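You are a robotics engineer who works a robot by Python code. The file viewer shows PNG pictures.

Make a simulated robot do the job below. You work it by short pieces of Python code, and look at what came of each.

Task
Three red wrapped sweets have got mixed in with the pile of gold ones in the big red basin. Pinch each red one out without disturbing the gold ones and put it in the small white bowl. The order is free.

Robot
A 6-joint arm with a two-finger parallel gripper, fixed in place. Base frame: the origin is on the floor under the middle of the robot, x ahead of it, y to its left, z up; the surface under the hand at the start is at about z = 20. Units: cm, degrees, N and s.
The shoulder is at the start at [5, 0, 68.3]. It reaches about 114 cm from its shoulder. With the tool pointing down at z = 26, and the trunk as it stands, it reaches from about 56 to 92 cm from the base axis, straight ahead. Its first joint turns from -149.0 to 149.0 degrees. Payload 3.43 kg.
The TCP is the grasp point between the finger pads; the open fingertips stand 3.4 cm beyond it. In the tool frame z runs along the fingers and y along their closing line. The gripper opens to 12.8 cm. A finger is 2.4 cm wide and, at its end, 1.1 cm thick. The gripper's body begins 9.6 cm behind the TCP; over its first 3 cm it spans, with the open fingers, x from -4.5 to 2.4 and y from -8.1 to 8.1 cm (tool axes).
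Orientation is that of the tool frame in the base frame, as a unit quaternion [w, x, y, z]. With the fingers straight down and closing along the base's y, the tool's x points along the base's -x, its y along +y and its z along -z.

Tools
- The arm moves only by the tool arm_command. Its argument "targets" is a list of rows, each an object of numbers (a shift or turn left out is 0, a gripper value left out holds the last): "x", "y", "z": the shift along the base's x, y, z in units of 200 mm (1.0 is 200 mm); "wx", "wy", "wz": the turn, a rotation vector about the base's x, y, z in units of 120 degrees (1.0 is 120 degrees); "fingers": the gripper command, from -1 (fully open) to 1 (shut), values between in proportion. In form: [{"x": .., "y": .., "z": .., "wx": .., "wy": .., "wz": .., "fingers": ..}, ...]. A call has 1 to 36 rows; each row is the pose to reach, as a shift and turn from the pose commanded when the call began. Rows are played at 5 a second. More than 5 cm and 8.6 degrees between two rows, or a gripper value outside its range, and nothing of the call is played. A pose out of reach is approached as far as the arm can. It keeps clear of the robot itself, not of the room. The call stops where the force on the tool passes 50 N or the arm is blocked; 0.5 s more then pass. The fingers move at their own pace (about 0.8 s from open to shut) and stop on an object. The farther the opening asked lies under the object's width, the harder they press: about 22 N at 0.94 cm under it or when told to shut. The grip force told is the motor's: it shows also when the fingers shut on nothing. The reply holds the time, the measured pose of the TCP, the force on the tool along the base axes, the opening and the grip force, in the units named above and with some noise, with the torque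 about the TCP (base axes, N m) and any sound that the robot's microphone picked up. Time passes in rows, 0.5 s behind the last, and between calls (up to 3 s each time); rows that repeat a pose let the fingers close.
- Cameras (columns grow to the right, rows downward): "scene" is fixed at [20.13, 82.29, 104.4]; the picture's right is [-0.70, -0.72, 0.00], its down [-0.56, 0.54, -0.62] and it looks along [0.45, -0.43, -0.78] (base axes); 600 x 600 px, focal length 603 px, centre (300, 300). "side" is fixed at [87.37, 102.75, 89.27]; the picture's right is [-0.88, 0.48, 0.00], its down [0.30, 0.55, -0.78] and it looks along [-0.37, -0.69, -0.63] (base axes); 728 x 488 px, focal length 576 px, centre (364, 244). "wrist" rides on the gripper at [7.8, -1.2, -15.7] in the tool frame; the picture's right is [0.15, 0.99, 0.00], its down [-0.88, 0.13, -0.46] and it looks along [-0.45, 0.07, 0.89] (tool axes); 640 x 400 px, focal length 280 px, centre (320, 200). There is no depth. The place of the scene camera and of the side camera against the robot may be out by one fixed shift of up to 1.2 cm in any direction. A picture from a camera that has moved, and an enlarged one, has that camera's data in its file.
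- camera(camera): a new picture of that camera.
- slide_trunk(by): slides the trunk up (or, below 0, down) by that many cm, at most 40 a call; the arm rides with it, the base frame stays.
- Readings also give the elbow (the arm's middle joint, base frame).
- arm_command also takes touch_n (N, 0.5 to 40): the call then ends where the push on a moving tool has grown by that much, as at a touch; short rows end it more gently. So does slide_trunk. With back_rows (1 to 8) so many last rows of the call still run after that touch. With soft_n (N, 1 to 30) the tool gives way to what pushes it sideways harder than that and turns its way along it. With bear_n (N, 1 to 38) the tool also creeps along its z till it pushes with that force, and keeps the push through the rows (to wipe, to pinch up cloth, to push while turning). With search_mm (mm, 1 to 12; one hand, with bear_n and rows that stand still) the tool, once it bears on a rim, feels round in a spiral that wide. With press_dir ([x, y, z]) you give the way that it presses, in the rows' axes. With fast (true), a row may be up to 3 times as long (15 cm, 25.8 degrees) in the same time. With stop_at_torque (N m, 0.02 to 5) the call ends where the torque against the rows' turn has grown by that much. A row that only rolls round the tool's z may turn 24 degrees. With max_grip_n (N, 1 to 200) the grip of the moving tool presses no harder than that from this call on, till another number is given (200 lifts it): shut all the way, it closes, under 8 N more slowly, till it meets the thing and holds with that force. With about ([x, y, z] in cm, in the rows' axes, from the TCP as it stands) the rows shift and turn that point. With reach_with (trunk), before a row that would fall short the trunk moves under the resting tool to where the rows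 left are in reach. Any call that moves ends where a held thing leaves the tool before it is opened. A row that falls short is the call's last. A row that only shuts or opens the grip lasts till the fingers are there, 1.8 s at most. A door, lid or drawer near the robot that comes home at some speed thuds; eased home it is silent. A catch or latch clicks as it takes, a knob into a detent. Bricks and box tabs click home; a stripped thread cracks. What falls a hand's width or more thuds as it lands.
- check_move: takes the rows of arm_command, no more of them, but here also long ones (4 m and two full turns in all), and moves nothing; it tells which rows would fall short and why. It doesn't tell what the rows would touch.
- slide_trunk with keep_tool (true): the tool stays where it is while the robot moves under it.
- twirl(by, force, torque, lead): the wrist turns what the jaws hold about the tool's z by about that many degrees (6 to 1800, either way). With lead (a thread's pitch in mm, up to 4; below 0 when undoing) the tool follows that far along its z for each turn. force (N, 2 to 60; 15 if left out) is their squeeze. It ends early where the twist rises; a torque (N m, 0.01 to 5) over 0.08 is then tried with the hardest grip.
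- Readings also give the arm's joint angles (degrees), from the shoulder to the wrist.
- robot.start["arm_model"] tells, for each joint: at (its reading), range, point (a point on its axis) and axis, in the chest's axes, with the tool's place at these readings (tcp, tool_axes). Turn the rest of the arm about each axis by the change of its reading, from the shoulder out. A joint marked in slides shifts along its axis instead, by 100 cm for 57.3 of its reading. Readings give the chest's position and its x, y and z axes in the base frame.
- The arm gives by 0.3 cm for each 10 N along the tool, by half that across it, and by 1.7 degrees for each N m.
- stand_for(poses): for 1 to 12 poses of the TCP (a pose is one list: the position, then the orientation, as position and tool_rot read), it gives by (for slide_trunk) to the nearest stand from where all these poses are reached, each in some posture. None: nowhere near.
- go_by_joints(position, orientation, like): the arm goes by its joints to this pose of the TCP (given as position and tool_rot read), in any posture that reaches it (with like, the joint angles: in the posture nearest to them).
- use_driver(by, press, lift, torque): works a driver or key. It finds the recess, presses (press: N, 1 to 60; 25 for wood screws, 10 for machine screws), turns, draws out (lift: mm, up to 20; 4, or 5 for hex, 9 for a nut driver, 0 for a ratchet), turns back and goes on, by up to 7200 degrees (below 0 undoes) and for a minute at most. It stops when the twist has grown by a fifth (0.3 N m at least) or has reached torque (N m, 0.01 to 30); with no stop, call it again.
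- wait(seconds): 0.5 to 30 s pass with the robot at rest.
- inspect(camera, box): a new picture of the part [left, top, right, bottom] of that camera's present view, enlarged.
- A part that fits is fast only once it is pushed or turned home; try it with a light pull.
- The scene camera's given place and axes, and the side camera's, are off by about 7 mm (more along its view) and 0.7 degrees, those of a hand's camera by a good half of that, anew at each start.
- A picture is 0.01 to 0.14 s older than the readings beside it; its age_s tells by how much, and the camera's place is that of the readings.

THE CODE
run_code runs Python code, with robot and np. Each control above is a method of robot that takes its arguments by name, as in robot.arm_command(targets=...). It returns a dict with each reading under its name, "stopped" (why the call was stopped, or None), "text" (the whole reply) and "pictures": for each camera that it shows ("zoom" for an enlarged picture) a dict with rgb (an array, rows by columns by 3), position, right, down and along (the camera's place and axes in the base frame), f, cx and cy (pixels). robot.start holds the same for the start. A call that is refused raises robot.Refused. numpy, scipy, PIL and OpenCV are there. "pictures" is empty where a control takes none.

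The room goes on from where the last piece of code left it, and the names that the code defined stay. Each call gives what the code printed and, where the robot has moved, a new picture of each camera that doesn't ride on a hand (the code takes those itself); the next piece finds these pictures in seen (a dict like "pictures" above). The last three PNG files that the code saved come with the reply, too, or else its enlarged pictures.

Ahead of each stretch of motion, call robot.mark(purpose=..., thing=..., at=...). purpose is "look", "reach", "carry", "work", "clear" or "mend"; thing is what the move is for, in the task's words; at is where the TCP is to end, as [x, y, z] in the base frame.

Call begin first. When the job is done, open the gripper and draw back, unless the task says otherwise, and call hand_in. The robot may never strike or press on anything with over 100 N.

Request:
begin()

```text
The code runs in /workdir/runs/start0.
time: 0.0
position: [68.37, 4.86, 49.19]
tool_rot: [0.0, 0.0, 1.0, 0.0]
ft_force: [-0.4, 0.1, -0.4]
moment: [0.02, 0.0, 0.0]
width: 12.8
grip_force: 0.0
joint angles: [-4.4, 95.0, 0.0, 6.7, 0.0, -95.0, 4.4]
elbow: [58.16, 4.07, 73.05]
trunk travel left (down, up): [-15.8, 55.2]
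chest position: [-0.04, -0.0, 68.28]
chest axes: [[1.0, 0.0004, 0.0001], [-0.0004, 1.0, 0.0], [-0.0001, 0.0, 1.0]]
at 0 s; pictures: scene, side
```

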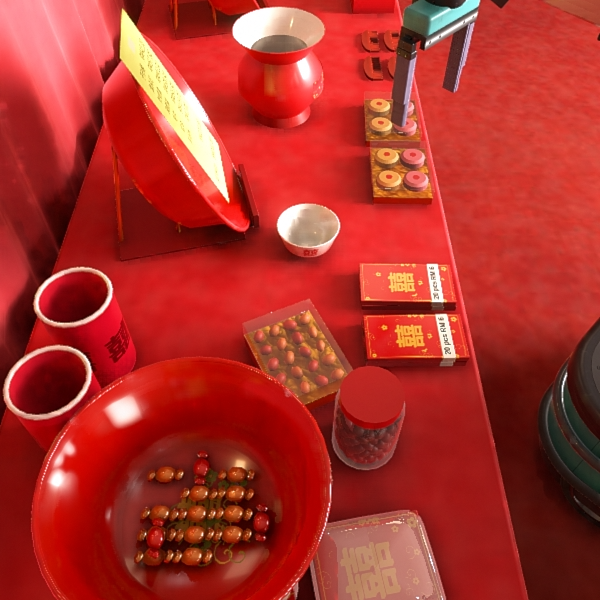

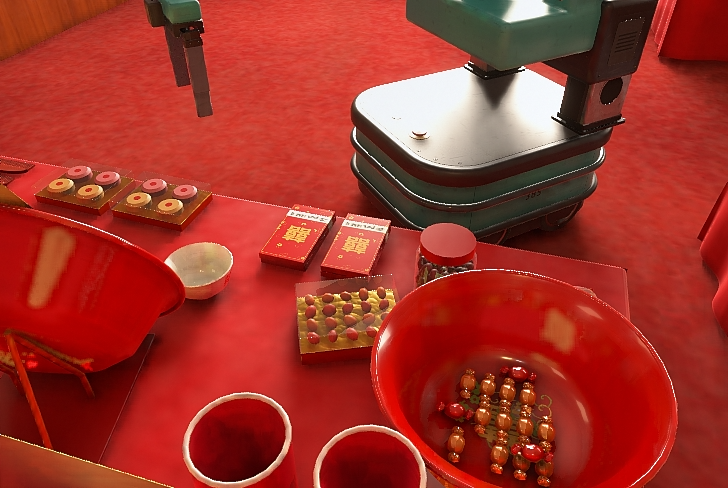

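```python
print(robot.start.keys())
print(robot.start['arm_model'])
for k,p in robot.start['pictures'].items():
    print(k,{a:b for a,b in p.items() if a!='rgb'})
z1=robot.inspect(camera='scene',box=[120,430,290,600])
z2=robot.inspect(camera='side',box=[425,348,575,488])
w=robot.camera(camera='wrist')
from PIL import Image
for n,z in (('a',z1),('b',z2),('c',w)):
    for k,p in z['pictures'].items():
        print(k,p['rgb'].shape,{a:b for a,b in p.items() if a!='rgb'})
        Image.fromarray(p['rgb']).save(n+'.png')
```

```text
dict_keys(['stopped', 'text', 'time', 'position', 'tool_rot', 'ft_force', 'moment', 'width', 'grip_force', 'joint angles', 'elbow', 'trunk travel left (down, up)', 'chest position', 'chest axes', 'pictures', 'arm_model'])
{'at': [-4.41, 94.98, 0.0, 6.74, 0.0, -94.98, 4.39], 'range': [[-147.0, 147.0], [38.0, 138.0], [0.0, 0.0], [0.0, 22.0], [-164.0, 164.0], [-115.0, 115.0], [-172.0, 172.0]], 'point': [[5.0, 0.0, -12.98], [5.01, 0.0, 0.02], [44.74, 3.06, 3.48], [58.4, 4.12, 4.68], [58.4, 4.12, 4.68], [68.34, 4.88, 5.54], [68.34, 4.88, -0.96]], 'axis': [[-0.0001, 0.0, -1.0], [0.0769, -0.997, 0.0], [0.0, 0.0, 0.0], [0.9933, 0.0766, 0.0867], [0.9933, 0.0766, 0.0867], [0.0769, -0.997, 0.0], [0.0, 0.0, -1.0]], 'slides': [False, False, False, True, False, False, False], 'tcp': [68.34, 4.88, -19.06], 'tool_axes': [[-1.0, -0.0004, 0.0], [-0.0004, 1.0, 0.0], [0.0, 0.0, -1.0]]}
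scene {'position': array([ 20.13,  82.29, 104.4 ]), 'right': array([-0.6972, -0.7169,  0.    ]), 'down': array([-0.5602,  0.5448, -0.624 ]), 'along': array([ 0.4473, -0.435 , -0.7815]), 'f': 602.6, 'cx': 300.0, 'cy': 300.0, 'age_s': 0.097}
wrist {'position': array([60.61,  3.74, 64.83]), 'right': array([-0.1469,  0.9891, -0.0021]), 'down': array([0.8799, 0.1316, 0.4567]), 'along': array([ 0.452 ,  0.0652, -0.8896]), 'f': 279.7, 'cx': 320.0, 'cy': 200.0, 'age_s': 0.099}
side {'position': array([ 87.37, 102.75,  89.27]), 'right': array([-0.8786,  0.4776,  0.    ]), 'down': array([ 0.2988,  0.5497, -0.7801]), 'along': array([-0.3726, -0.6854, -0.6256]), 'f': 576.5, 'cx': 364.0, 'cy': 244.0, 'age_s': 0.104}
zoom (600, 600, 3) {'position': array([ 20.13,  82.29, 104.4 ]), 'right': array([-0.6972, -0.7169,  0.    ]), 'down': array([-0.5602,  0.5448, -0.624 ]), 'along': array([ 0.4473, -0.435 , -0.7815]), 'f': 2126.8, 'cx': 635.3, 'cy': -458.8, 'age_s': 0.097}
zoom (488, 728, 3) {'position': array([ 87.37, 102.75,  89.27]), 'right': array([-0.8786,  0.4776,  0.    ]), 'down': array([ 0.2988,  0.5497, -0.7801]), 'along': array([-0.3726, -0.6854, -0.6256]), 'f': 2009.4, 'cx': -110.1, 'cy': -362.5, 'age_s': 0.104}
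wrist (400, 640, 3) {'position': array([60.61,  3.74, 64.83]), 'right': array([-0.1469,  0.9891, -0.0021]), 'down': array([0.8799, 0.1316, 0.4567]), 'along': array([ 0.452 ,  0.0652, -0.8896]), 'f': 279.7, 'cx': 320.0, 'cy': 200.0, 'age_s': 0.099}
at 0 s; pictures: a.png, b.png, c.png
```

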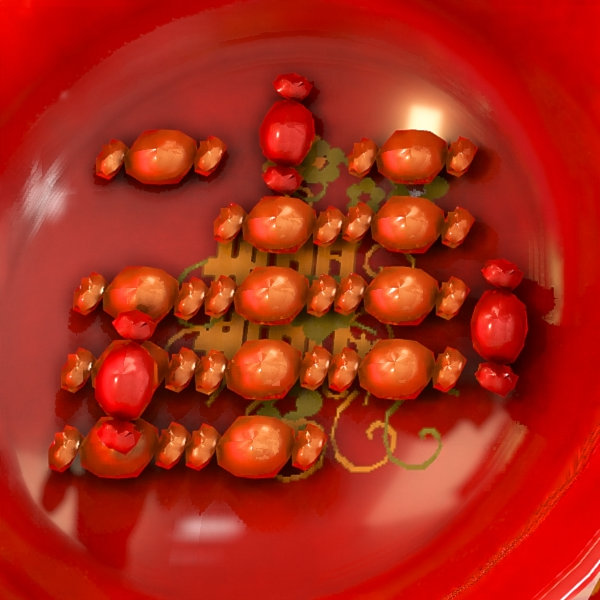

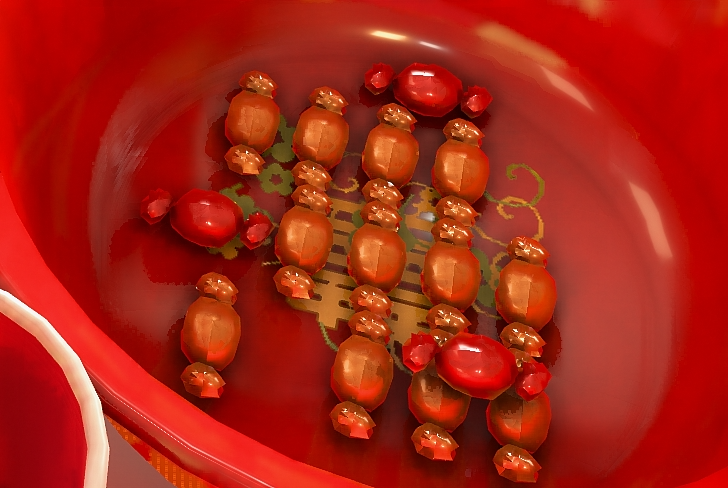

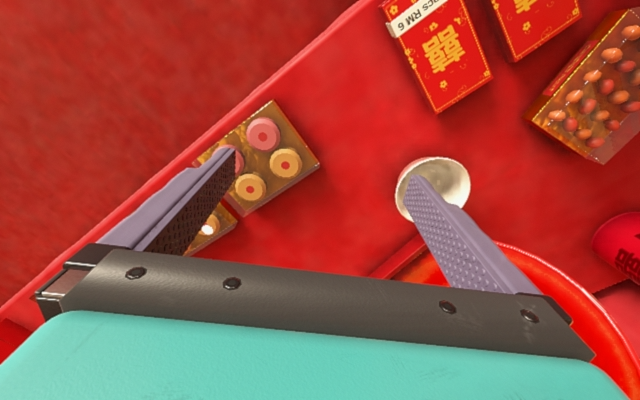

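```python
def ray(p,u,v):
    d=np.array(p['along'])+np.array(p['right'])*(u-p['cx'])/p['f']+np.array(p['down'])*(v-p['cy'])/p['f']
    return np.array(p['position'],float),d/np.linalg.norm(d)
def tri(*rs):
    A=np.zeros((3,3));b=np.zeros(3)
    for o,d in rs:
        M=np.eye(3)-np.outer(d,d);A+=M;b+=M@o
    x=np.linalg.solve(A,b)
    return x,[float(np.linalg.norm(np.cross(x-o,d))) for o,d in rs]
def onz(p,u,v,z):
    o,d=ray(p,u,v);return o+d*(z-o[2])/d[2]
def proj(p,X):
    d=np.array(X)-p['position'];z=d@p['along']
    return np.array([p['cx']+p['f']*(d@p['right'])/z,p['cy']+p['f']*(d@p['down'])/z])
np.set_printoptions(precision=2,suppress=True)
A=z1['pictures']['zoom'];B=z2['pictures']['zoom']
pairs={'rA':((287,132),(205,217)),'rA1':((293,87),(156,205)),'rA2':((282,179),(255,230)),
'rB':((499,326),(427,89)),'rB1':((502,273),(378,78)),'rB2':((496,379),(476,100)),
'rC':((126,380),(476,366)),'rC1':((134,324),(419,352)),'rC2':((118,436),(532,380)),
'g1':((160,156),(210,334)),'g2':((412,156),(252,121)),'g3':((279,223),(304,239)),'g4':((407,223),(320,136)),'g5':((141,293),(362,372)),'g6':((272,295),(376,257)),'g7':((400,295),(390,154)),'g8':((262,368),(451,275)),'g9':((396,368),(460,170)),'g10':((254,446),(526,294)),'g11':((118,448),(519,415)),
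'g1e':((210,156),(217,287)),'g2e':((362,157),(244,159))}
P0={}
for k,(a,b) in pairs.items():
    P0[k],e=tri(ray(A,*a),ray(B,*b));print(k,P0[k],np.round(e,2))
S=robot.start['pictures']['scene'];D=robot.start['pictures']['side'];W0=robot.start['pictures']['wrist']
print('bowl',tri(ray(S,308,225),ray(D,199,264)),tri(ray(S,308,225),ray(D,199,264),ray(W0,433,190)))
z3=robot.inspect(camera='scene',box=[258,180,358,280])
z4=robot.inspect(camera='side',box=[140,230,260,310])
for n,z in (('a',z3),('b',z4)):
    for k,p in z['pictures'].items():
        Image.fromarray(p['rgb']).save(n+'.png')
```

```text
rA [54.57 68.04 23.58] [0.19 0.19]
rA1 [55.91 66.68 23.56] [0.19 0.19]
rA2 [53.2  69.39 23.52] [0.18 0.18]
rB [42.98 67.17 23.49] [0.08 0.08]
rB1 [44.38 65.77 23.5 ] [0.07 0.07]
rB2 [41.6  68.56 23.5 ] [0.08 0.08]
rC [50.55 78.4  25.08] [0.16 0.16]
rC1 [51.98 77.02 25.12] [0.14 0.14]
rC2 [49.17 79.74 25.04] [0.17 0.17]
g1 [57.32 72.24 23.53] [0.21 0.21]
g2 [50.3  65.19 23.62] [0.13 0.13]
g3 [51.85 70.61 23.59] [0.15 0.15]
g4 [48.37 67.08 23.64] [0.12 0.12]
g5 [53.4  76.02 23.49] [0.16 0.16]
g6 [49.89 72.5  23.48] [0.16 0.16]
g7 [46.45 69.07 23.59] [0.12 0.12]
g8 [47.97 74.47 23.56] [0.14 0.14]
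g9 [44.49 70.93 23.54] [0.11 0.11]
g10 [46.   76.38 23.46] [0.14 0.14]
g11 [49.47 79.93 23.28] [0.18 0.18]
g1e [55.94 70.8  23.55] [0.23 0.23]
g2e [51.67 66.58 23.62] [0.18 0.18]
bowl (array([76.64, 25.25, 26.17]), [0.08855812940520294, 0.08855812940522165]) (array([76.75, 24.26, 25.19]), [0.6345110889421854, 0.3231406007154844, 0.4528989754733758])
at 0 s; pictures: a.png, b.png
```

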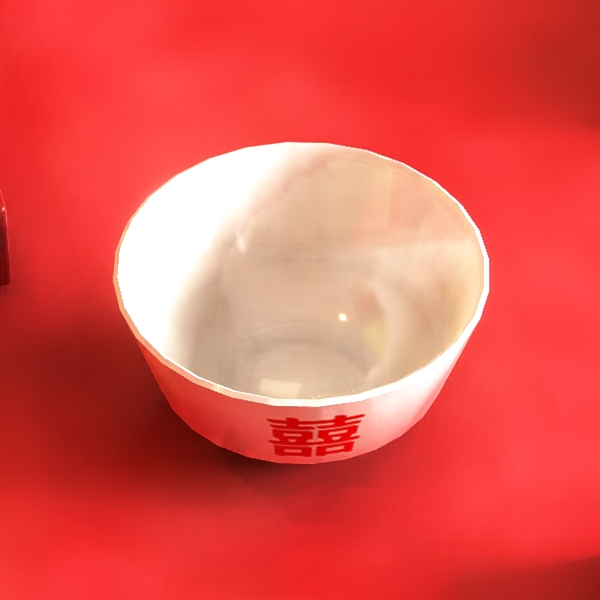

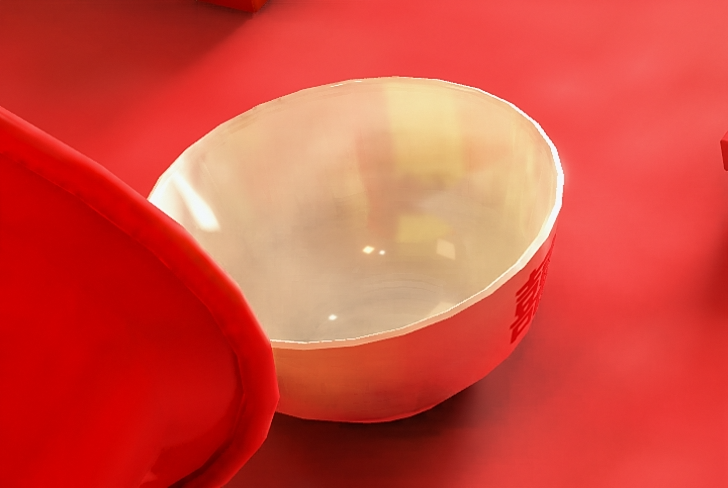

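```python
from scipy.optimize import least_squares
def fitcirc(obs,x0):
    def res(x):
        r=[]
        for p,pts in obs:
            for u,v in pts:
                q=onz(p,u,v,x[2]);r.append(np.hypot(q[0]-x[0],q[1]-x[1])-x[3])
        return r
    s=least_squares(res,x0);return s.x,np.array(s.fun)
C=z3['pictures']['zoom'];E=z4['pictures']['zoom']
print(fitcirc([(C,[(114,272),(300,142),(489,275),(310,405),(160,187),(440,187),(170,365),(440,357)]),(E,[(563,180),(400,76),(280,349),(160,178),(500,283),(260,107),(520,110),(400,335)])],[76,25,26,5]))
print(fitcirc([(S,[(190,356),(332,480),(32,520),(100,390),(280,385),(55,440),(310,565),(50,590)]),(D,[(500,269),(371,365),(677,410),(420,286),(600,298),(400,440),(660,465),(650,346)])],[50,72,35,18]))
for s in (1,-1):
    X=[68.37,4.86+s*6.95,45.8]
    print(proj(S,X),proj(D,X),proj(W0,X))
z5=robot.inspect(camera='scene',box=[370,20,490,140])
z6=robot.inspect(camera='side',box=[115,20,265,125])
z7=robot.inspect(camera='wrist',box=[180,100,500,300])
for n,z in (('a',z5),('b',z6),('c',z7)):
    for k,p in z['pictures'].items():
        Image.fromarray(p['rgb']).save(n+'.png')
```

```text
(array([76.69, 25.12, 26.17,  5.72]), array([ 0.07, -0.2 ,  0.02,  0.23, -0.1 , -0.17,  0.16, -0.01, -0.11,
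        0.14,  0.02,  0.21, -0.23,  0.1 , -0.05, -0.09]))
(array([49.92, 72.49, 34.87, 17.53]), array([-0.01,  0.03,  0.05, -0.02, -0.54, -0.03,  0.21,  0.28,  0.14,
        0.08, -0.14,  0.15,  0.28,  0.09, -0.23, -0.33]))
[403.85 122.63] [204.43 114.17] [411.83 189.31]
[455.51  89.09] [182.69  84.32] [224.24 163.32]
at 0 s; pictures: a.png, b.png, c.png
```

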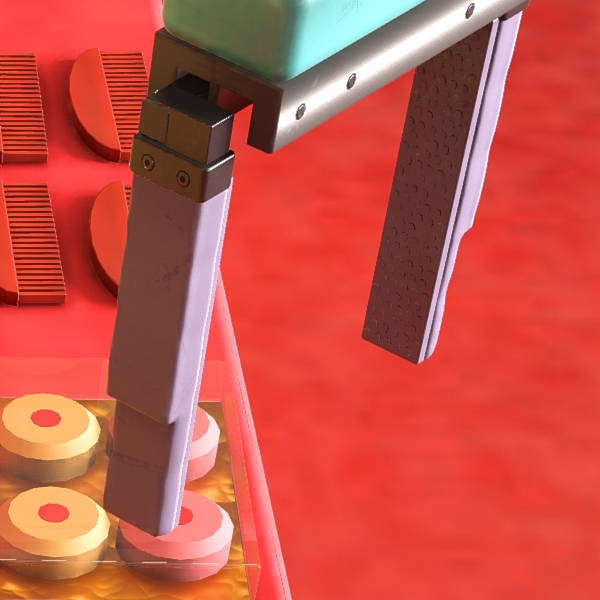

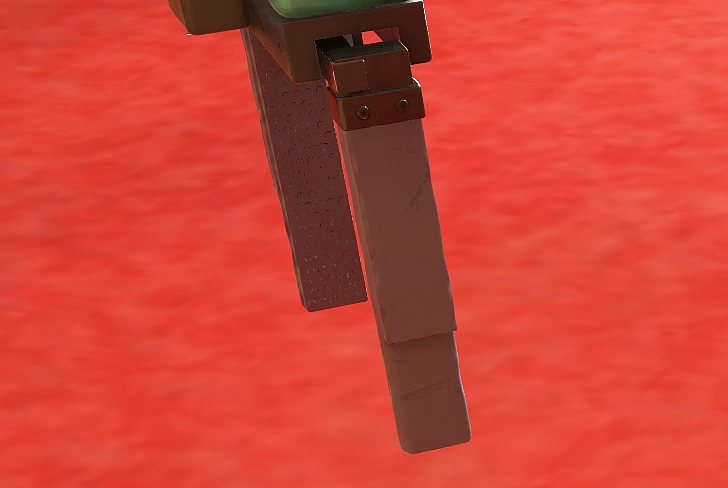

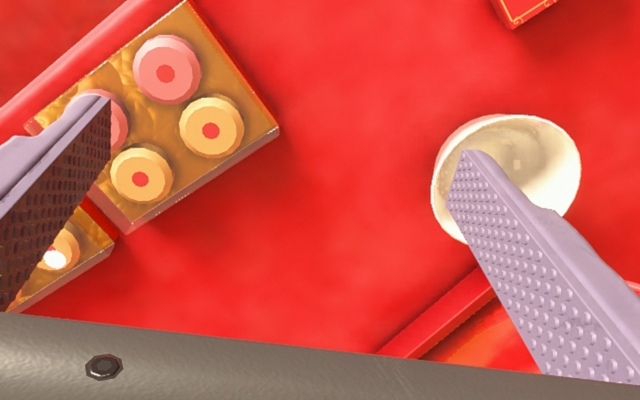

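```python
F=z5['pictures']['zoom'];G=z6['pictures']['zoom'];H=z7['pictures']['zoom']
for a,b,t in [((362,338),(306,311),(69.57,-1.54,45.8)),((418,363),(367,300),(67.17,-1.54,45.8)),((104,507),(405,454),(69.57,12.36,45.8)),((163,537),(471,441),(67.17,12.36,45.8))]:
    x,e=tri(ray(F,*a),ray(G,*b));print(x,x-np.array(t),e)
for t in [(67.17,-1.54,45.8),(69.57,-1.54,45.8),(67.17,11.26,45.8),(69.57,11.26,45.8)]: print(proj(H,t))
def zoom(cam,X,half,base=None):
    p={'scene':S,'side':D}.get(cam) if base is None else base
    if p is None: p=robot.camera(camera='wrist')['pictures']['wrist']
    h,w=p['rgb'].shape[:2]
    u,v=proj(p,X);hw=half*w/h
    u=min(max(u,hw),w-hw);v=min(max(v,half),h-half)
    return robot.inspect(camera=cam,box=[int(round(u-hw)),int(round(v-half)),int(round(u+hw)),int(round(v+half))])['pictures']['zoom']
Z0={}
for k in ('rA','rB','rC'):
    a=zoom('scene',P0[k],35);b=zoom('side',P0[k],30);Z0[k]=(a,b)
    im=Image.new('RGB',(1328,600));im.paste(Image.fromarray(a['rgb']),(0,0));im.paste(Image.fromarray(b['rgb']),(600,0));im.save(k+'.png')
from scipy.spatial.transform import Rotation as Rot
R0=Rot.from_quat([0,1,0,0])
def ori(yaw,lean=0,leandir=0):
    ax=np.array([np.sin(np.radians(leandir)),-np.cos(np.radians(leandir)),0])
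    return Rot.from_rotvec(ax*np.radians(lean))*Rot.from_euler('z',yaw,degrees=True)*R0
def q(R):
    x=R.as_quat();return [float(x[3]),float(x[0]),float(x[1]),float(x[2])]
print(ori(135,5,60).as_matrix())
for lean in (0,3,5,8):
    print(lean,robot.stand_for(poses=[[50.55,78.4,28]+q(ori(135,lean,45)),[50.55,78.4,42]+q(ori(135,lean,45)),[54.57,68.04,26]+q(ori(135)),[43,67.2,26]+q(ori(45)),[76.7,25,25]+q(ori(90))])['text'])
```

```text
[69.74 -0.02 46.38] [0.17 1.52 0.58] [0.007762666261184679, 0.0077626662611741575]
[67.38 -0.01 46.41] [0.21 1.53 0.61] [0.060461464162316556, 0.060461464162318984]
[69.73 13.55 46.22] [0.16 1.19 0.42] [0.026638760986301923, 0.026638760986305278]
[67.35 13.44 46.17] [0.18 1.08 0.37] [0.027663014695958894, 0.027663014695963897]
[104.13  96.6 ]
[103.82 159.28]
[458.77 147.06]
[440.55 204.76]
[[ 0.71 -0.71  0.04]
 [-0.71 -0.7   0.08]
 [-0.02 -0.08 -1.  ]]
0 by: None
3 by: None
5 by: None
8 by: None
at 0 s; pictures: scene, side, rA.png, rB.png, rC.png
```

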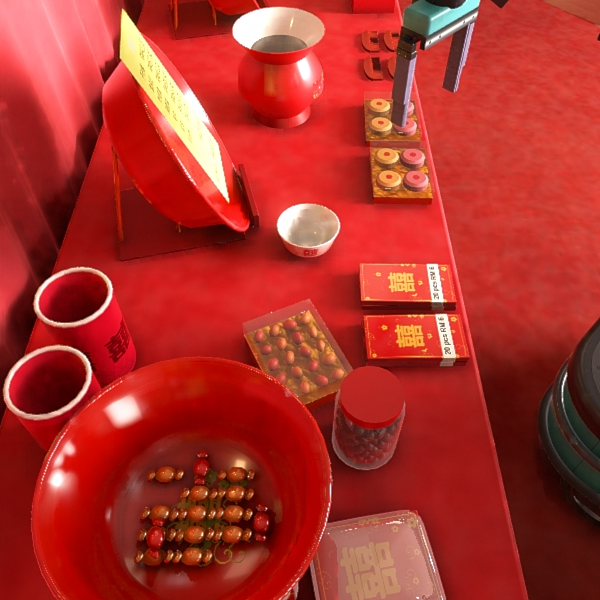

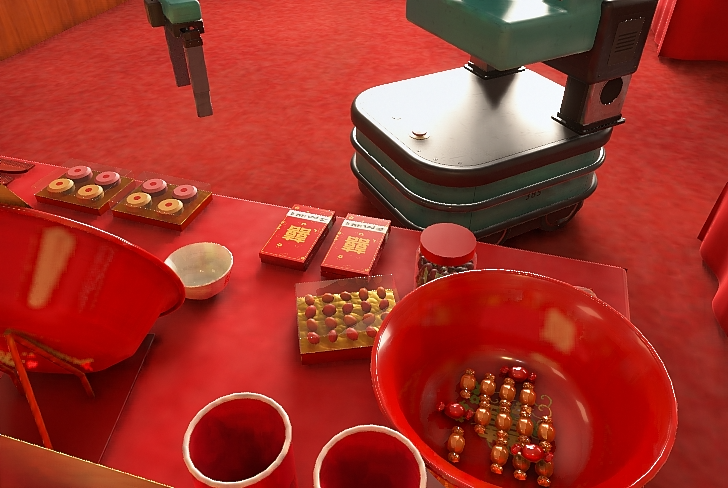

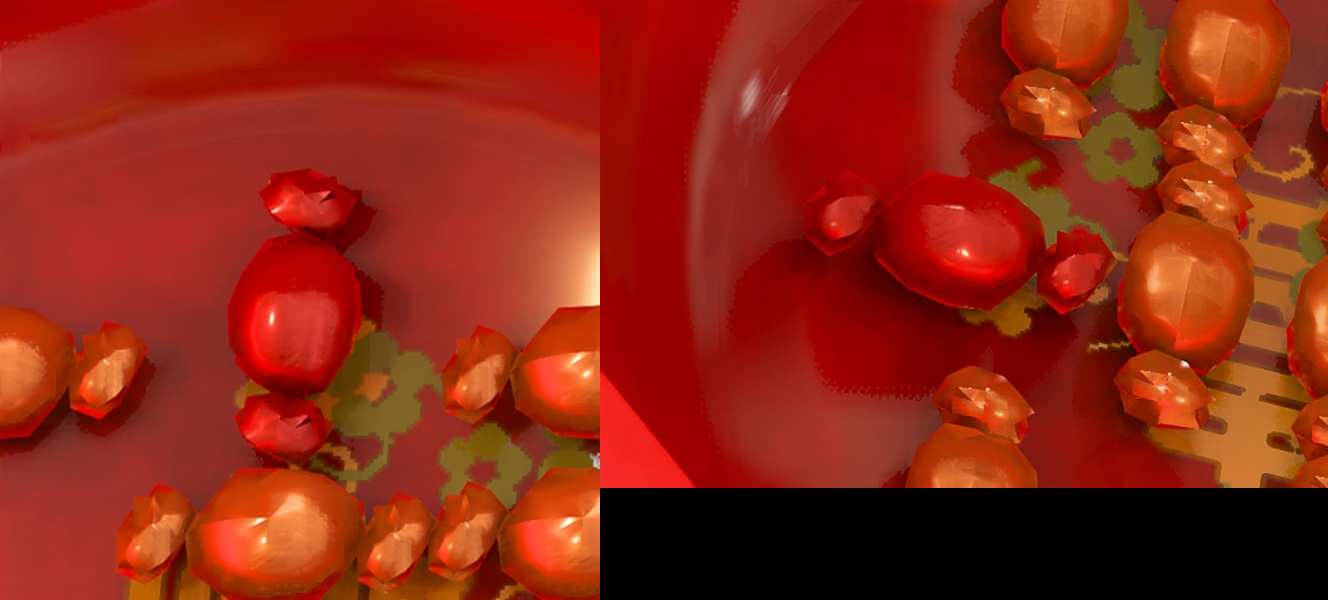

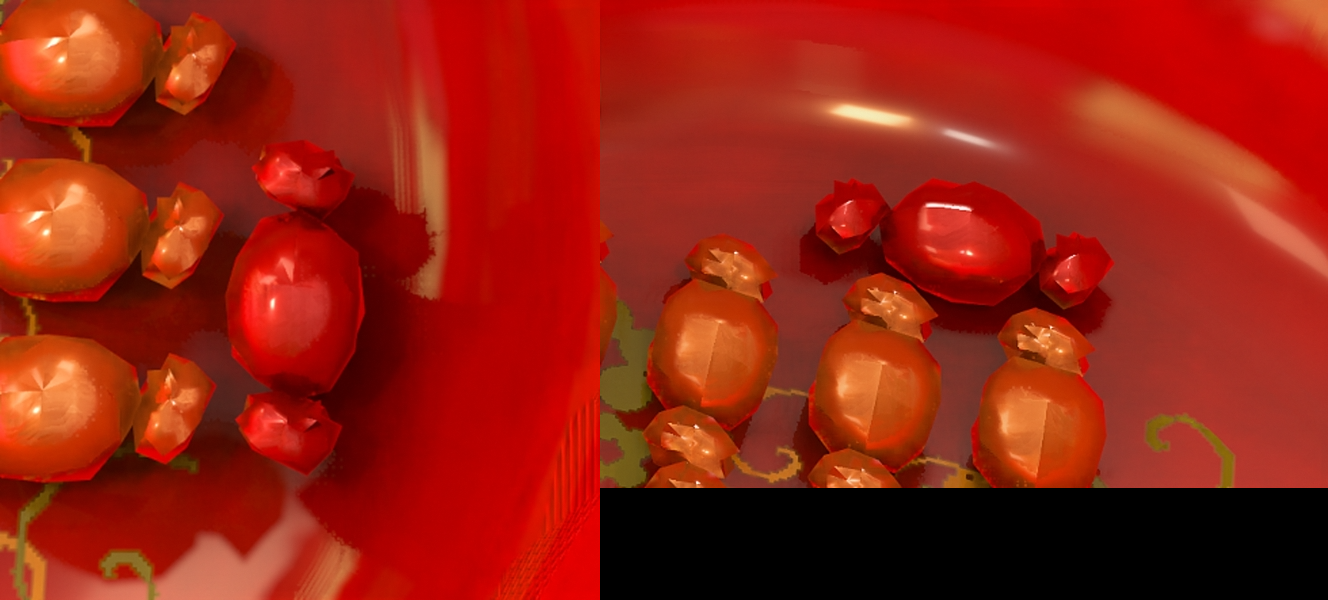

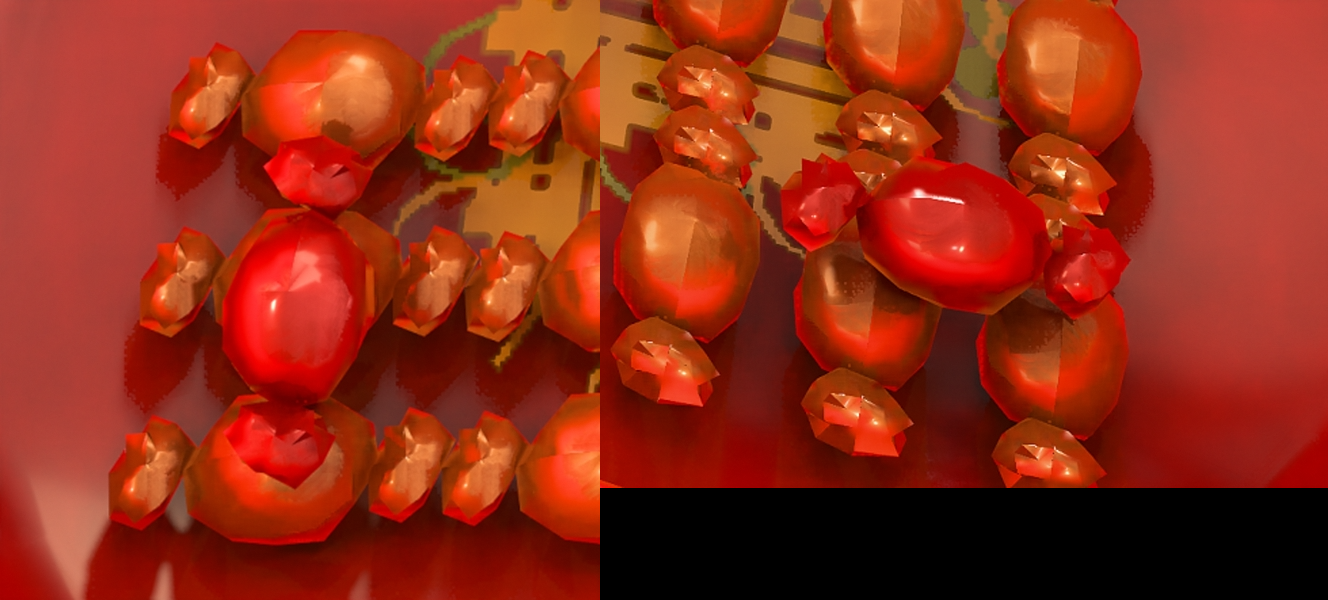

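```python
def sf(ps):
    return robot.stand_for(poses=[list(map(float,p))+q(R) for p,R in ps])['text']
for lean in (0,3,5,8,12):
    print(lean,sf([([50.35,77.1,27.5],ori(135,lean,45))]),sf([([50.35,77.1,42],ori(135,lean,45))]))
print(sf([([54.4,66.8,26],ori(135))]),sf([([42.8,65.9,26],ori(45))]),sf([([76.5,23.8,25],ori(90))]),sf([([76.5,23.8,27],ori(90))]))
def row(dp,dR,f=None):
    w=dR.as_rotvec(degrees=True)/120
    r=dict(x=float(dp[0]/20),y=float(dp[1]/20),z=float(dp[2]/20),wx=float(w[0]),wy=float(w[1]),wz=float(w[2]))
    if f is not None:r['fingers']=float(f)
    return r
cmdP=np.array(robot.start['position'],float);cmdR=R0
for P,R in [([50.35,77.1,27.5],ori(135)),([50.35,77.1,27.5],ori(135,5,45)),([50.35,77.1,27.5],ori(-45,8,45)),([54.4,66.8,26],ori(135)),([42.8,65.9,26],ori(45)),([76.5,23.8,25],ori(90))]:
    print(robot.check_move(targets=[row(np.array(P)-cmdP,R*cmdR.inv())])['text'])
print(robot.start['text'])
```

```text
0 by: None by: None
3 by: None by: None
5 by: None by: None
8 by: None by: None
12 by: -10.0 by: 0.0
by: -10.0 by: -10.0 by: -10.0 by: -10.0
would fall short: row 1 (row 1: joint 3 at its end (1 is at the shoulder); short by 1.7 cm and 3.0 degrees; the last pose is in reach with the trunk moved by -10.0 cm; with reach_with the robot looks for a place from which the rows are in reach)
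every row is in reach
every row is in reach
every row is in reach
every row is in reach
every row is in reach
time: 0.0
position: [68.37, 4.86, 49.19]
tool_rot: [0.0, 0.0, 1.0, 0.0]
ft_force: [-0.4, 0.1, -0.4]
moment: [0.02, 0.0, 0.0]
width: 12.8
grip_force: 0.0
joint angles: [-4.4, 95.0, 0.0, 6.7, 0.0, -95.0, 4.4]
elbow: [58.16, 4.07, 73.05]
trunk travel left (down, up): [-15.8, 55.2]
chest position: [-0.04, -0.0, 68.28]
chest axes: [[1.0, 0.0004, 0.0001], [-0.0004, 1.0, 0.0], [-0.0001, 0.0, 1.0]]
at 0 s; pictures: scene, side
```

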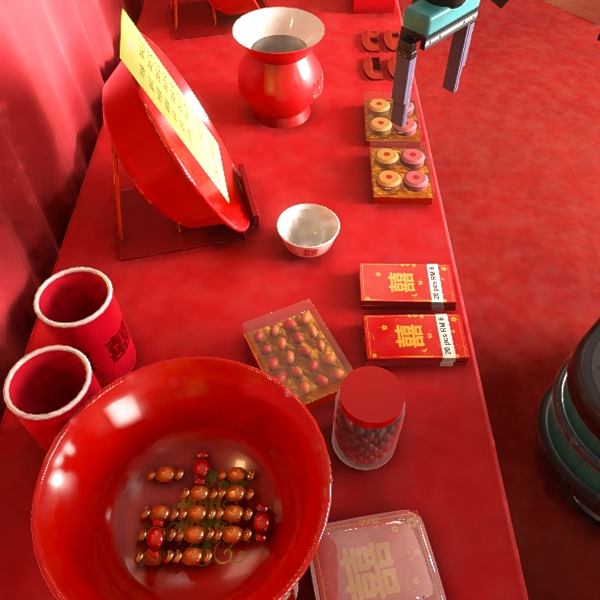

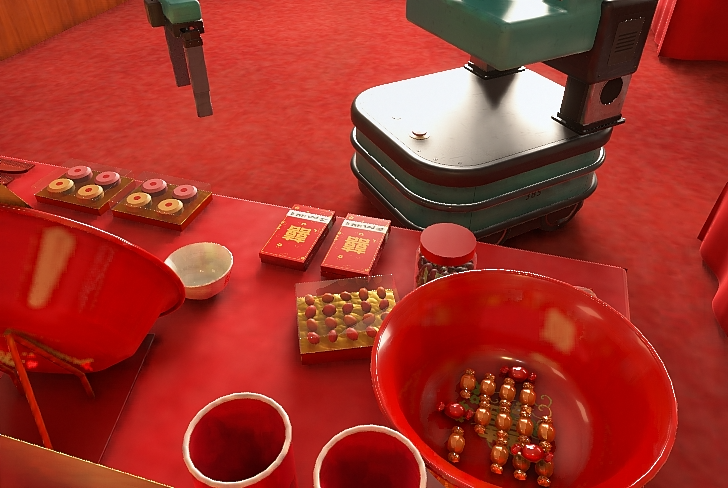

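```python
print('jar',tri(ray(S,372,393),ray(D,447,239)))
print('cup1',tri(ray(S,73,297),ray(D,238,439)))
print('cup2',tri(ray(S,48,382),ray(D,370,474)))
# tilted basin rim
obs=[(S,[(103,92),(110,70),(143,36),(250,220),(242,231),(120,135-18),(200,198)]),(D,[(185,292),(165,263),(100,230),(30,209),(165,313)])]
def res(x):
    n=np.array([np.cos(x[3])*np.sin(x[4]),np.sin(x[3])*np.sin(x[4]),np.cos(x[4])]);a=np.cross(n,[0,0,1]);a/=np.linalg.norm(a);b=np.cross(n,a)
    t=np.linspace(0,2*np.pi,2000);X=x[:3]+17.5*(np.outer(np.cos(t),a)+np.outer(np.sin(t),b))
    res.X=X
    return [np.min(np.linalg.norm(np.cross(X-ray(p,*uv)[0],ray(p,*uv)[1]),axis=1)) for p,pts in obs for uv in pts]
s=least_squares(res,[92,25,36,np.radians(225),np.radians(50)],diff_step=1e-3);print(s.x,np.degrees(s.x[3:]),s.fun)
res(s.x);print(res.X[::100])
import cv2
ims=[]
for p in (S,D):
    im=p['rgb'].copy()
    for X in res.X[::25]:
        u,v=proj(p,X);cv2.circle(im,(int(u),int(v)),1,(0,255,255),-1)
    ims.append(im)
im=Image.new('RGB',(1328,600));im.paste(Image.fromarray(ims[0]),(0,0));im.paste(Image.fromarray(ims[1]),(600,0));im.save('a.png')
```

```text
jar (array([42.45, 47.17, 33.86]), [0.04113345075013121, 0.041133450750124416])
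cup1 (array([82.55, 67.36, 36.55]), [0.3545524656598106, 0.3545524656598065])
cup2 (array([72.43, 77.12, 36.34]), [0.4108123084933659, 0.41081230849336825])
[94.27 36.69 42.59  4.07  1.02] [233.24  58.39] [1.61 0.01 0.86 0.83 0.97 0.65 1.94 0.85 0.65 0.28 0.61 2.05]
[[ 80.25  47.16  42.59]
 [ 79.24  44.37  37.98]
 [ 79.7   40.84  33.82]
 [ 81.59  36.89  30.53]
 [ 84.72  32.93  28.41]
 [ 88.79  29.33  27.68]
 [ 93.39  26.45  28.42]
 [ 98.08  24.58  30.54]
 [102.4   23.89  33.84]
 [105.92  24.46  38.  ]
 [108.3   26.22  42.61]
 [109.3   29.01  47.22]
 [108.83  32.55  51.37]
 [106.93  36.5   54.66]
 [103.8   40.46  56.77]
 [ 99.73  44.06  57.49]
 [ 95.12  46.93  56.75]
 [ 90.43  48.8   54.62]
 [ 86.12  49.48  51.31]
 [ 82.6   48.91  47.15]]
at 0 s; pictures: a.png
```

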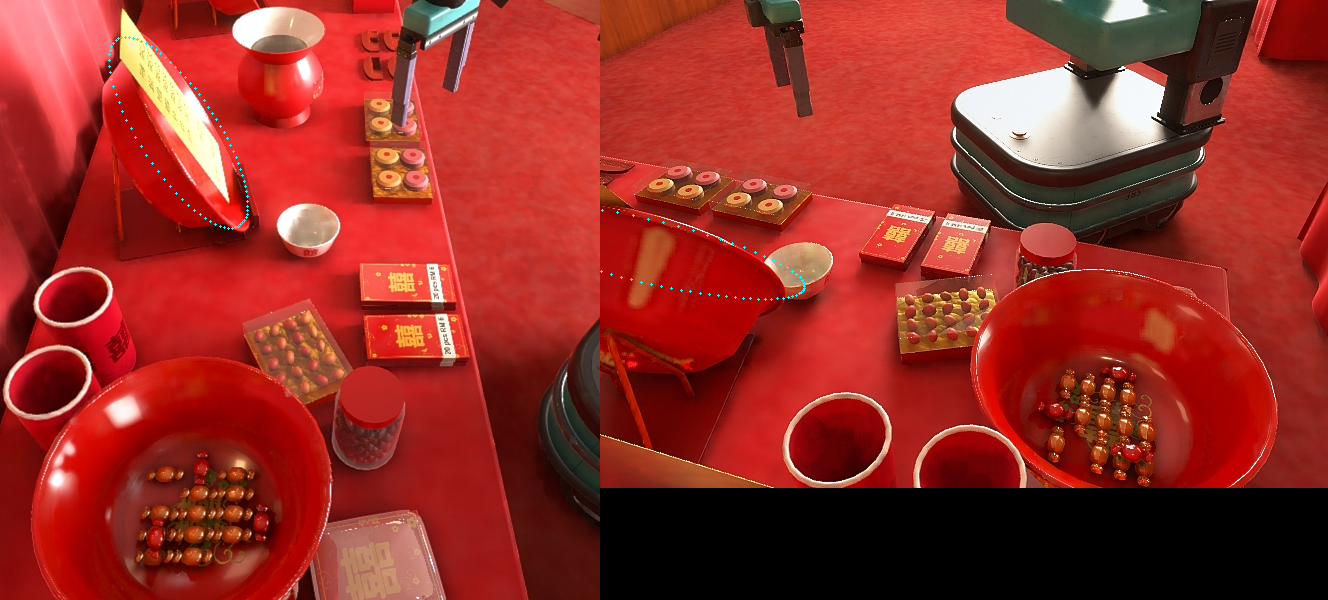

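```python
T1=robot.inspect(camera='scene',box=[60,0,320,260])['pictures']['zoom']
T2=robot.inspect(camera='side',box=[0,170,330,391])['pictures']['zoom']
T3=robot.inspect(camera='wrist',box=[320,200,640,400])['pictures']['zoom']
for n,p in zip('abc',(T1,T2,T3)): Image.fromarray(p['rgb']).save(n+'.png')
```

```text
at 0 s; pictures: a.png, b.png, c.png
```

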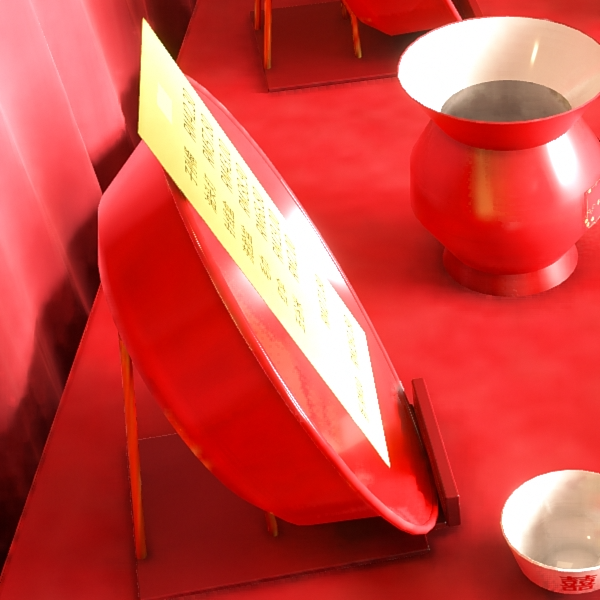

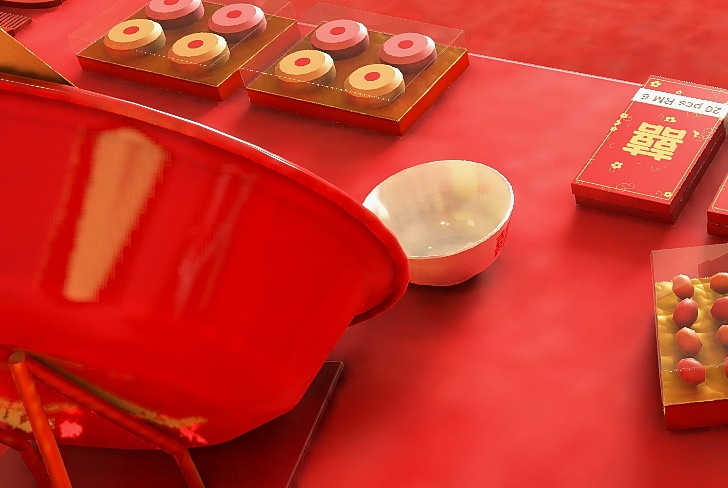

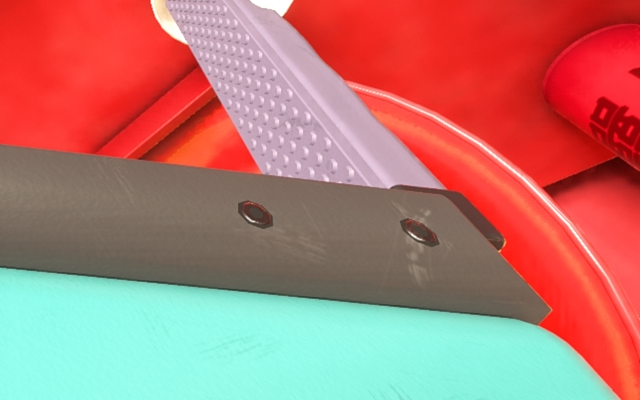

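```python
obs=[(T1,[(190,78),(290,190),(370,320),(438,505),(420,533),(340,470),(260,360),(185,220)]),(T2,[(409,275),(370,210),(250,143),(80,88),(370,317)]),(T3,[(350,82),(470,132),(560,208),(635,315)])]
def res(x):
    n=np.array([np.cos(x[3])*np.sin(x[4]),np.sin(x[3])*np.sin(x[4]),np.cos(x[4])]);a=np.cross(n,[0,0,1]);a/=np.linalg.norm(a);b=np.cross(n,a)
    t=np.linspace(0,2*np.pi,4000);X=x[:3]+x[5]*(np.outer(np.cos(t),a)+np.outer(np.sin(t),b))
    res.X=X
    return [np.min(np.linalg.norm(np.cross(X-ray(p,*uv)[0],ray(p,*uv)[1]),axis=1)) for p,pts in obs for uv in pts]
s=least_squares(res,[94,30,36,np.radians(245),np.radians(60),17.5],diff_step=1e-3);print(s.x,np.degrees(s.x[3:5]),s.fun)
res(s.x);print(res.X[::250]);TILT=res.X.copy()
from scipy.interpolate import CubicSpline,PchipInterpolator
from scipy.spatial.transform import Slerp
def fw(w): return 1-2*w/12.8
def bez(ctrl,n=400):
    from scipy.interpolate import BSpline
    ctrl=np.array(ctrl,float);k=min(3,len(ctrl)-1)
    kn=np.r_[[0]*k,np.linspace(0,1,len(ctrl)-k+1),[1]*k]
    return BSpline(kn,ctrl,k)(np.linspace(0,1,n))
def plan(ctrl,R1,w0=None,w1=None,step=4.2,turn=(0,1),wspan=(0,1),nmin=2):
    pts=bez([cmdP]+list(ctrl));sl=np.r_[0,np.cumsum(np.linalg.norm(np.diff(pts,axis=0),axis=1))]
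    rv=(R1*cmdR.inv()).as_rotvec()
    for n in range(nmin,37):
        v=np.minimum(1,np.minimum(np.arange(1,n+1)/3,np.arange(n,0,-1)/4));t=np.cumsum(v)/v.sum()
        P=np.array([np.interp(t*sl[-1],sl,pts[:,i]) for i in range(3)]).T
        a=np.clip((t-turn[0])/(turn[1]-turn[0]),0,1)
        if np.max(np.diff(np.r_[0,t]))*sl[-1]<=step and np.max(np.diff(np.r_[0,a]))*np.degrees(np.linalg.norm(rv))<=8.3:break
    else: raise Exception('too long')
    b=np.clip((t-wspan[0])/(wspan[1]-wspan[0]),0,1)
    rows=[row(P[i]-cmdP,Rot.from_rotvec(rv*a[i]),None if w1 is None else fw(w0+(w1-w0)*b[i])) for i in range(n)]
    return rows,P,R1
def go(pl,**kw):
    global cmdP,cmdR,last
    rows,P,R1=pl
    last=robot.arm_command(targets=rows,**kw);print(last['text'])
    if last['stopped'] is None: cmdP=P[-1].copy();cmdR=R1
    else: cmdP=np.array(last['position'],float);print('STOPPED',last['stopped'])
    return last
RC=ori(135.5,5,50)
pl=plan([[66,30,49],[56,62,46],[50.2,76.5,41],[50.1,76.8,32.5]],RC,12.8,3.0,turn=(0,.9),wspan=(0,.7))
print(pl[1]);print(robot.check_move(targets=pl[0])['text'])
print(min(np.min(np.linalg.norm(TILT[:,:2]-p[:2],axis=1)) for p in pl[1]))
```

```text
[99.4  32.15 38.37  4.2   1.13 20.  ] [240.53  65.01] [0.3  0.06 0.13 0.05 0.24 0.45 0.45 0.27 0.1  0.37 0.43 0.54 0.23 0.18
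 0.08 0.4  0.71]
[[ 81.99  41.99  38.37]
 [ 81.72  38.42  31.43]
 [ 84.15  33.9   25.55]
 [ 88.9   29.11  21.62]
 [ 95.25  24.79  20.24]
 [102.24  21.58  21.62]
 [108.79  19.99  25.56]
 [113.91  20.24  31.44]
 [116.82  22.31  38.38]
 [117.08  25.88  45.32]
 [114.65  30.4   51.2 ]
 [109.89  35.19  55.13]
 [103.54  39.52  56.5 ]
 [ 96.56  42.72  55.11]
 [ 90.01  44.31  51.17]
 [ 84.89  44.05  45.28]]
[[68.24  6.23 49.18]
 [67.95  8.98 49.15]
 [67.46 13.09 49.08]
 [66.91 17.19 48.98]
 [66.29 21.29 48.84]
 [65.59 25.36 48.68]
 [64.81 29.43 48.47]
 [63.96 33.47 48.23]
 [63.02 37.49 47.93]
 [62.   41.49 47.59]
 [60.9  45.46 47.19]
 [59.73 49.41 46.72]
 [58.49 53.32 46.19]
 [57.19 57.21 45.57]
 [55.87 61.07 44.86]
 [54.53 64.88 43.98]
 [53.18 68.61 42.79]
 [51.88 72.12 41.03]
 [50.79 75.   38.3 ]
 [50.28 76.33 35.55]
 [50.13 76.73 33.53]
 [50.1  76.8  32.5 ]]
every row is in reach
18.444254261593088
at 0 s; pictures: scene, side
```

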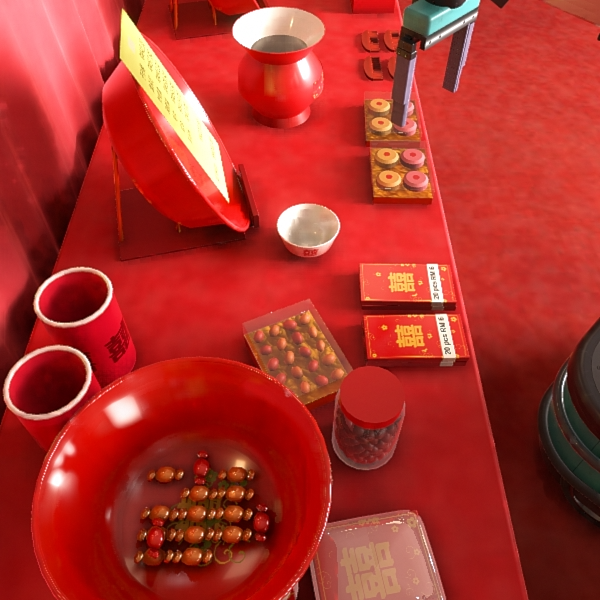

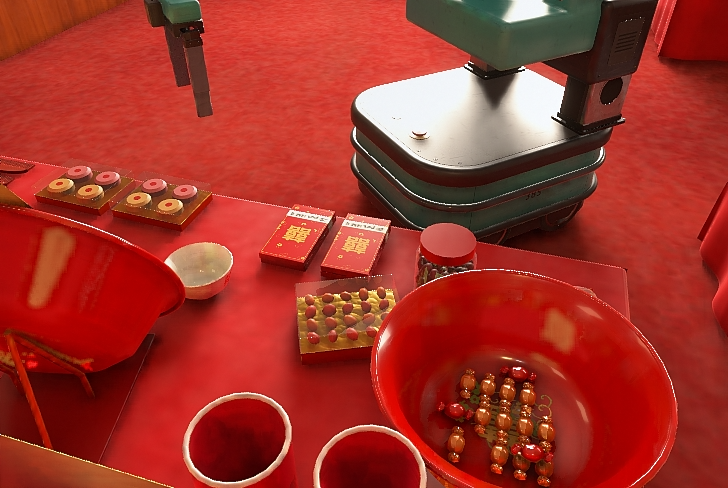

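```python
pl=plan([[66,30,49],[56,62,46],[49.6,76.0,41],[49.9,76.55,32.0]],RC,12.8,3.2,turn=(0,.9),wspan=(0,.7))
robot.mark(purpose='reach',thing='red sweet on top of the gold pile',at=[50.15,76.9,27.6])
go(pl)
def side_by(ps,name):
    Wd=sum(p['rgb'].shape[1] for p in ps);Ht=max(p['rgb'].shape[0] for p in ps)
    im=Image.new('RGB',(Wd,Ht));x=0
    for p in ps: im.paste(Image.fromarray(p['rgb']),(x,0));x+=p['rgb'].shape[1]
    im.save(name)
W1=robot.camera(camera='wrist')['pictures']['wrist'];st1=last
W1z=robot.inspect(camera='wrist',box=[200,60,440,210])['pictures']['zoom']
S1=zoom('scene',P0['rC']+[0,0,2.5],45);D1=zoom('side',P0['rC']+[0,0,2.5],40)
side_by([W1,W1z],'a.png');side_by([S1],'b.png');side_by([D1],'c.png')
```

```text
time: 4.9
position: [49.82, 76.41, 32.05]
tool_rot: [-0.042, 0.924, -0.38, 0.014]
ft_force: [0.6, 0.7, -1.1]
moment: [-0.02, -0.04, -0.01]
width: 3.14
grip_force: 0.2
joint angles: [-59.8, 82.3, 0.0, 20.3, -1.0, -77.4, -75.2]
elbow: [43.31, 66.14, 57.96]
joints allow a turn about the tool's z of: [240.0, -90.0]
trunk travel left (down, up): [-15.8, 55.2]
chest position: [-0.04, -0.0, 68.28]
chest axes: [[1.0, 0.0003, 0.0001], [-0.0003, 1.0, -0.0001], [-0.0001, 0.0001, 1.0]]
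at 5 s; pictures: scene, side, a.png, b.png, c.png
```

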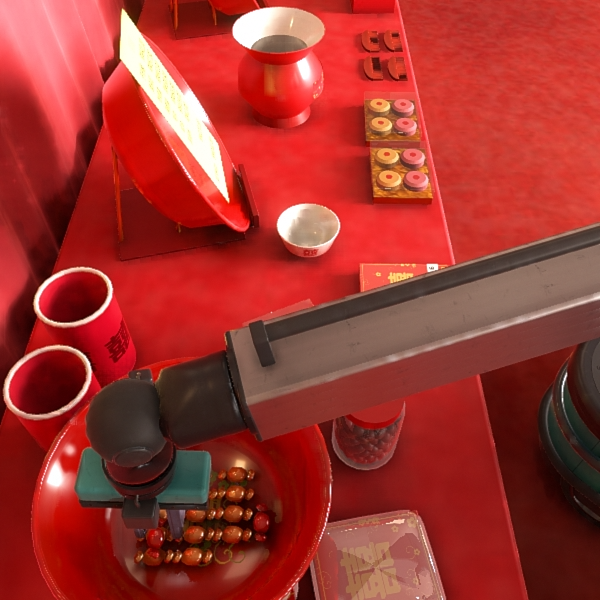

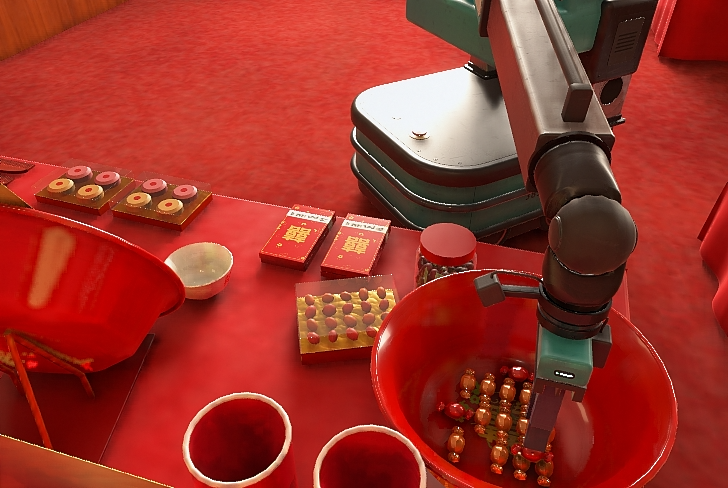

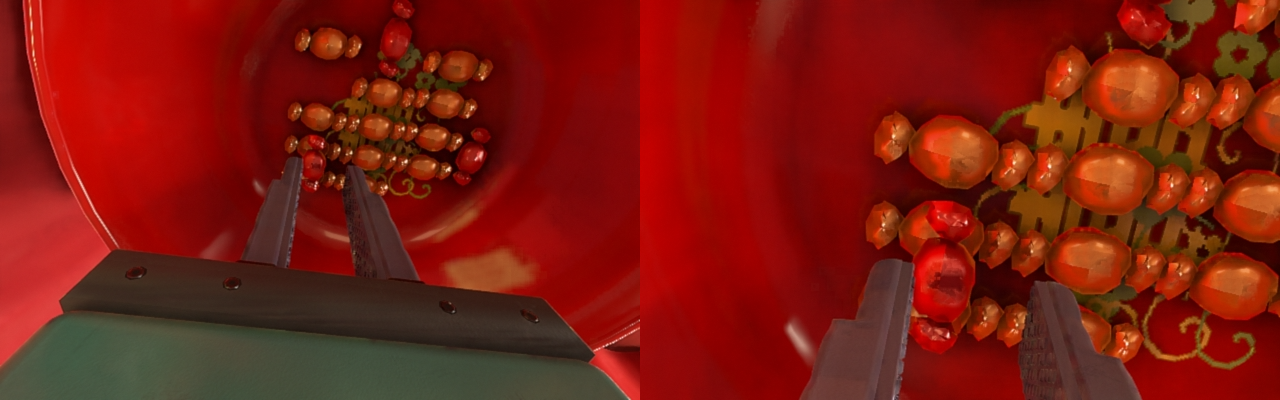

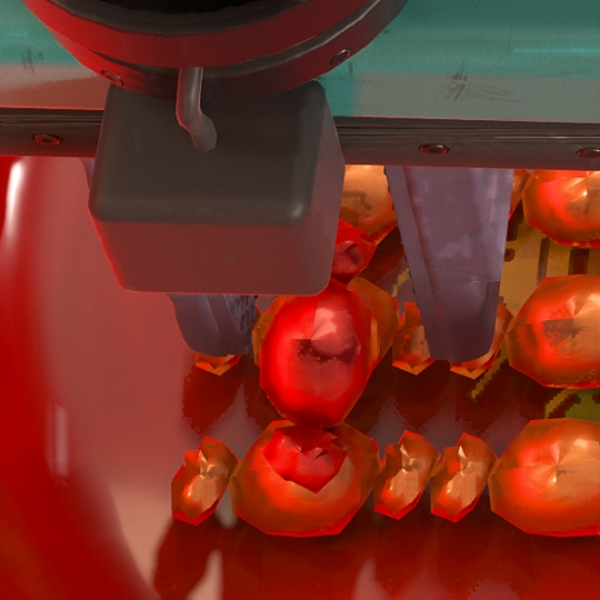

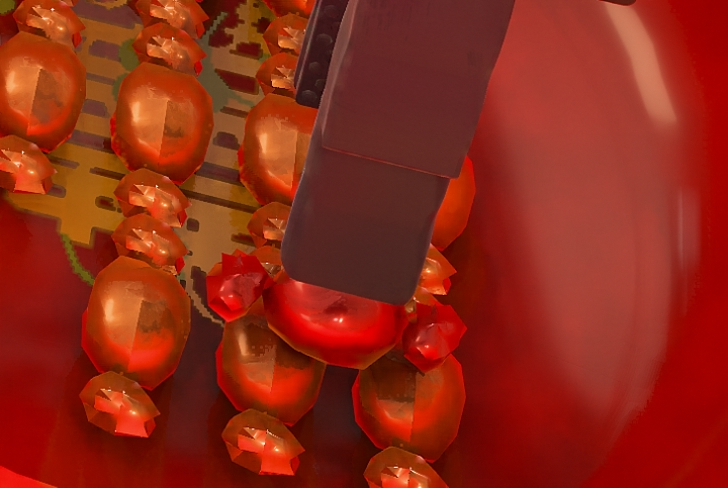

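```python
r=robot.inspect(camera='wrist',box=[280,0,504,140]);W1a=r['pictures']['zoom'];print(r['text'])
r=robot.inspect(camera='wrist',box=[280,80,504,220]);W1b=r['pictures']['zoom'];print(r['text'])
W1c=robot.inspect(camera='wrist',box=[268,135,380,205])['pictures']['zoom']
def toolR(st):
    w,x,y,z=st['tool_rot'];return Rot.from_quat([x,y,z,w])
def tp(st,x,y,z=3.4): return np.array(st['position'])+toolR(st).apply([x,y,z])
for x in (1.2,-1.2):
    for y in (-2.67,-1.57,1.57,2.67):
        X=tp(st1,x,y);print(x,y,X,proj(W1c,X),proj(S1,X+[.2,1.3,.5]),proj(D1,X+[.2,1.3,.5]))
for n,p in zip('abc',(W1a,W1b,W1c)): side_by([p],n+'.png');print({a:b for a,b in p.items() if a!='rgb'})
```

```text
2.86 times; it has an f, cx and cy of its own
2.86 times; it has an f, cx and cy of its own
1.2 -2.67 [52.74 77.68 28.89] [111.32 122.2 ] [177.74 197.81] [307.22 269.85]
1.2 -1.57 [51.97 76.9  28.79] [198.55 134.47] [237.61 200.15] [310.09 223.61]
1.2 1.57 [49.77 74.68 28.52] [444.02 168.98] [407.9  206.81] [317.89  98.02]
1.2 2.67 [49.   73.9  28.42] [528.81 180.9 ] [467.34 209.14] [320.49  56.14]
-1.2 -2.67 [51.04 79.37 28.91] [ 94.23 295.19] [153.9  329.68] [437.25 301.24]
-1.2 -1.57 [50.26 78.59 28.81] [177.08 306.22] [215.02 331.95] [438.43 254.22]
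-1.2 1.57 [48.06 76.37 28.53] [410.4 337.3] [388.87 338.39] [441.64 126.57]
-1.2 2.67 [47.29 75.59 28.43] [491.05 348.04] [449.54 340.64] [442.71  84.01]
{'position': array([55.35, 70.81, 47.92]), 'right': array([-0.59, -0.8 , -0.09]), 'down': array([-0.74,  0.5 ,  0.45]), 'along': array([-0.31,  0.33, -0.89]), 'f': 799.1, 'cx': 114.3, 'cy': 571.4, 'age_s': 0.115}
{'position': array([55.35, 70.81, 47.92]), 'right': array([-0.59, -0.8 , -0.09]), 'down': array([-0.74,  0.5 ,  0.45]), 'along': array([-0.31,  0.33, -0.89]), 'f': 799.1, 'cx': 114.3, 'cy': 342.9, 'age_s': 0.115}
{'position': array([55.35, 70.81, 47.92]), 'right': array([-0.59, -0.8 , -0.09]), 'down': array([-0.74,  0.5 ,  0.45]), 'along': array([-0.31,  0.33, -0.89]), 'f': 1598.2, 'cx': 297.1, 'cy': 371.4, 'age_s': 0.115}
at 5 s; pictures: a.png, b.png, c.png
```

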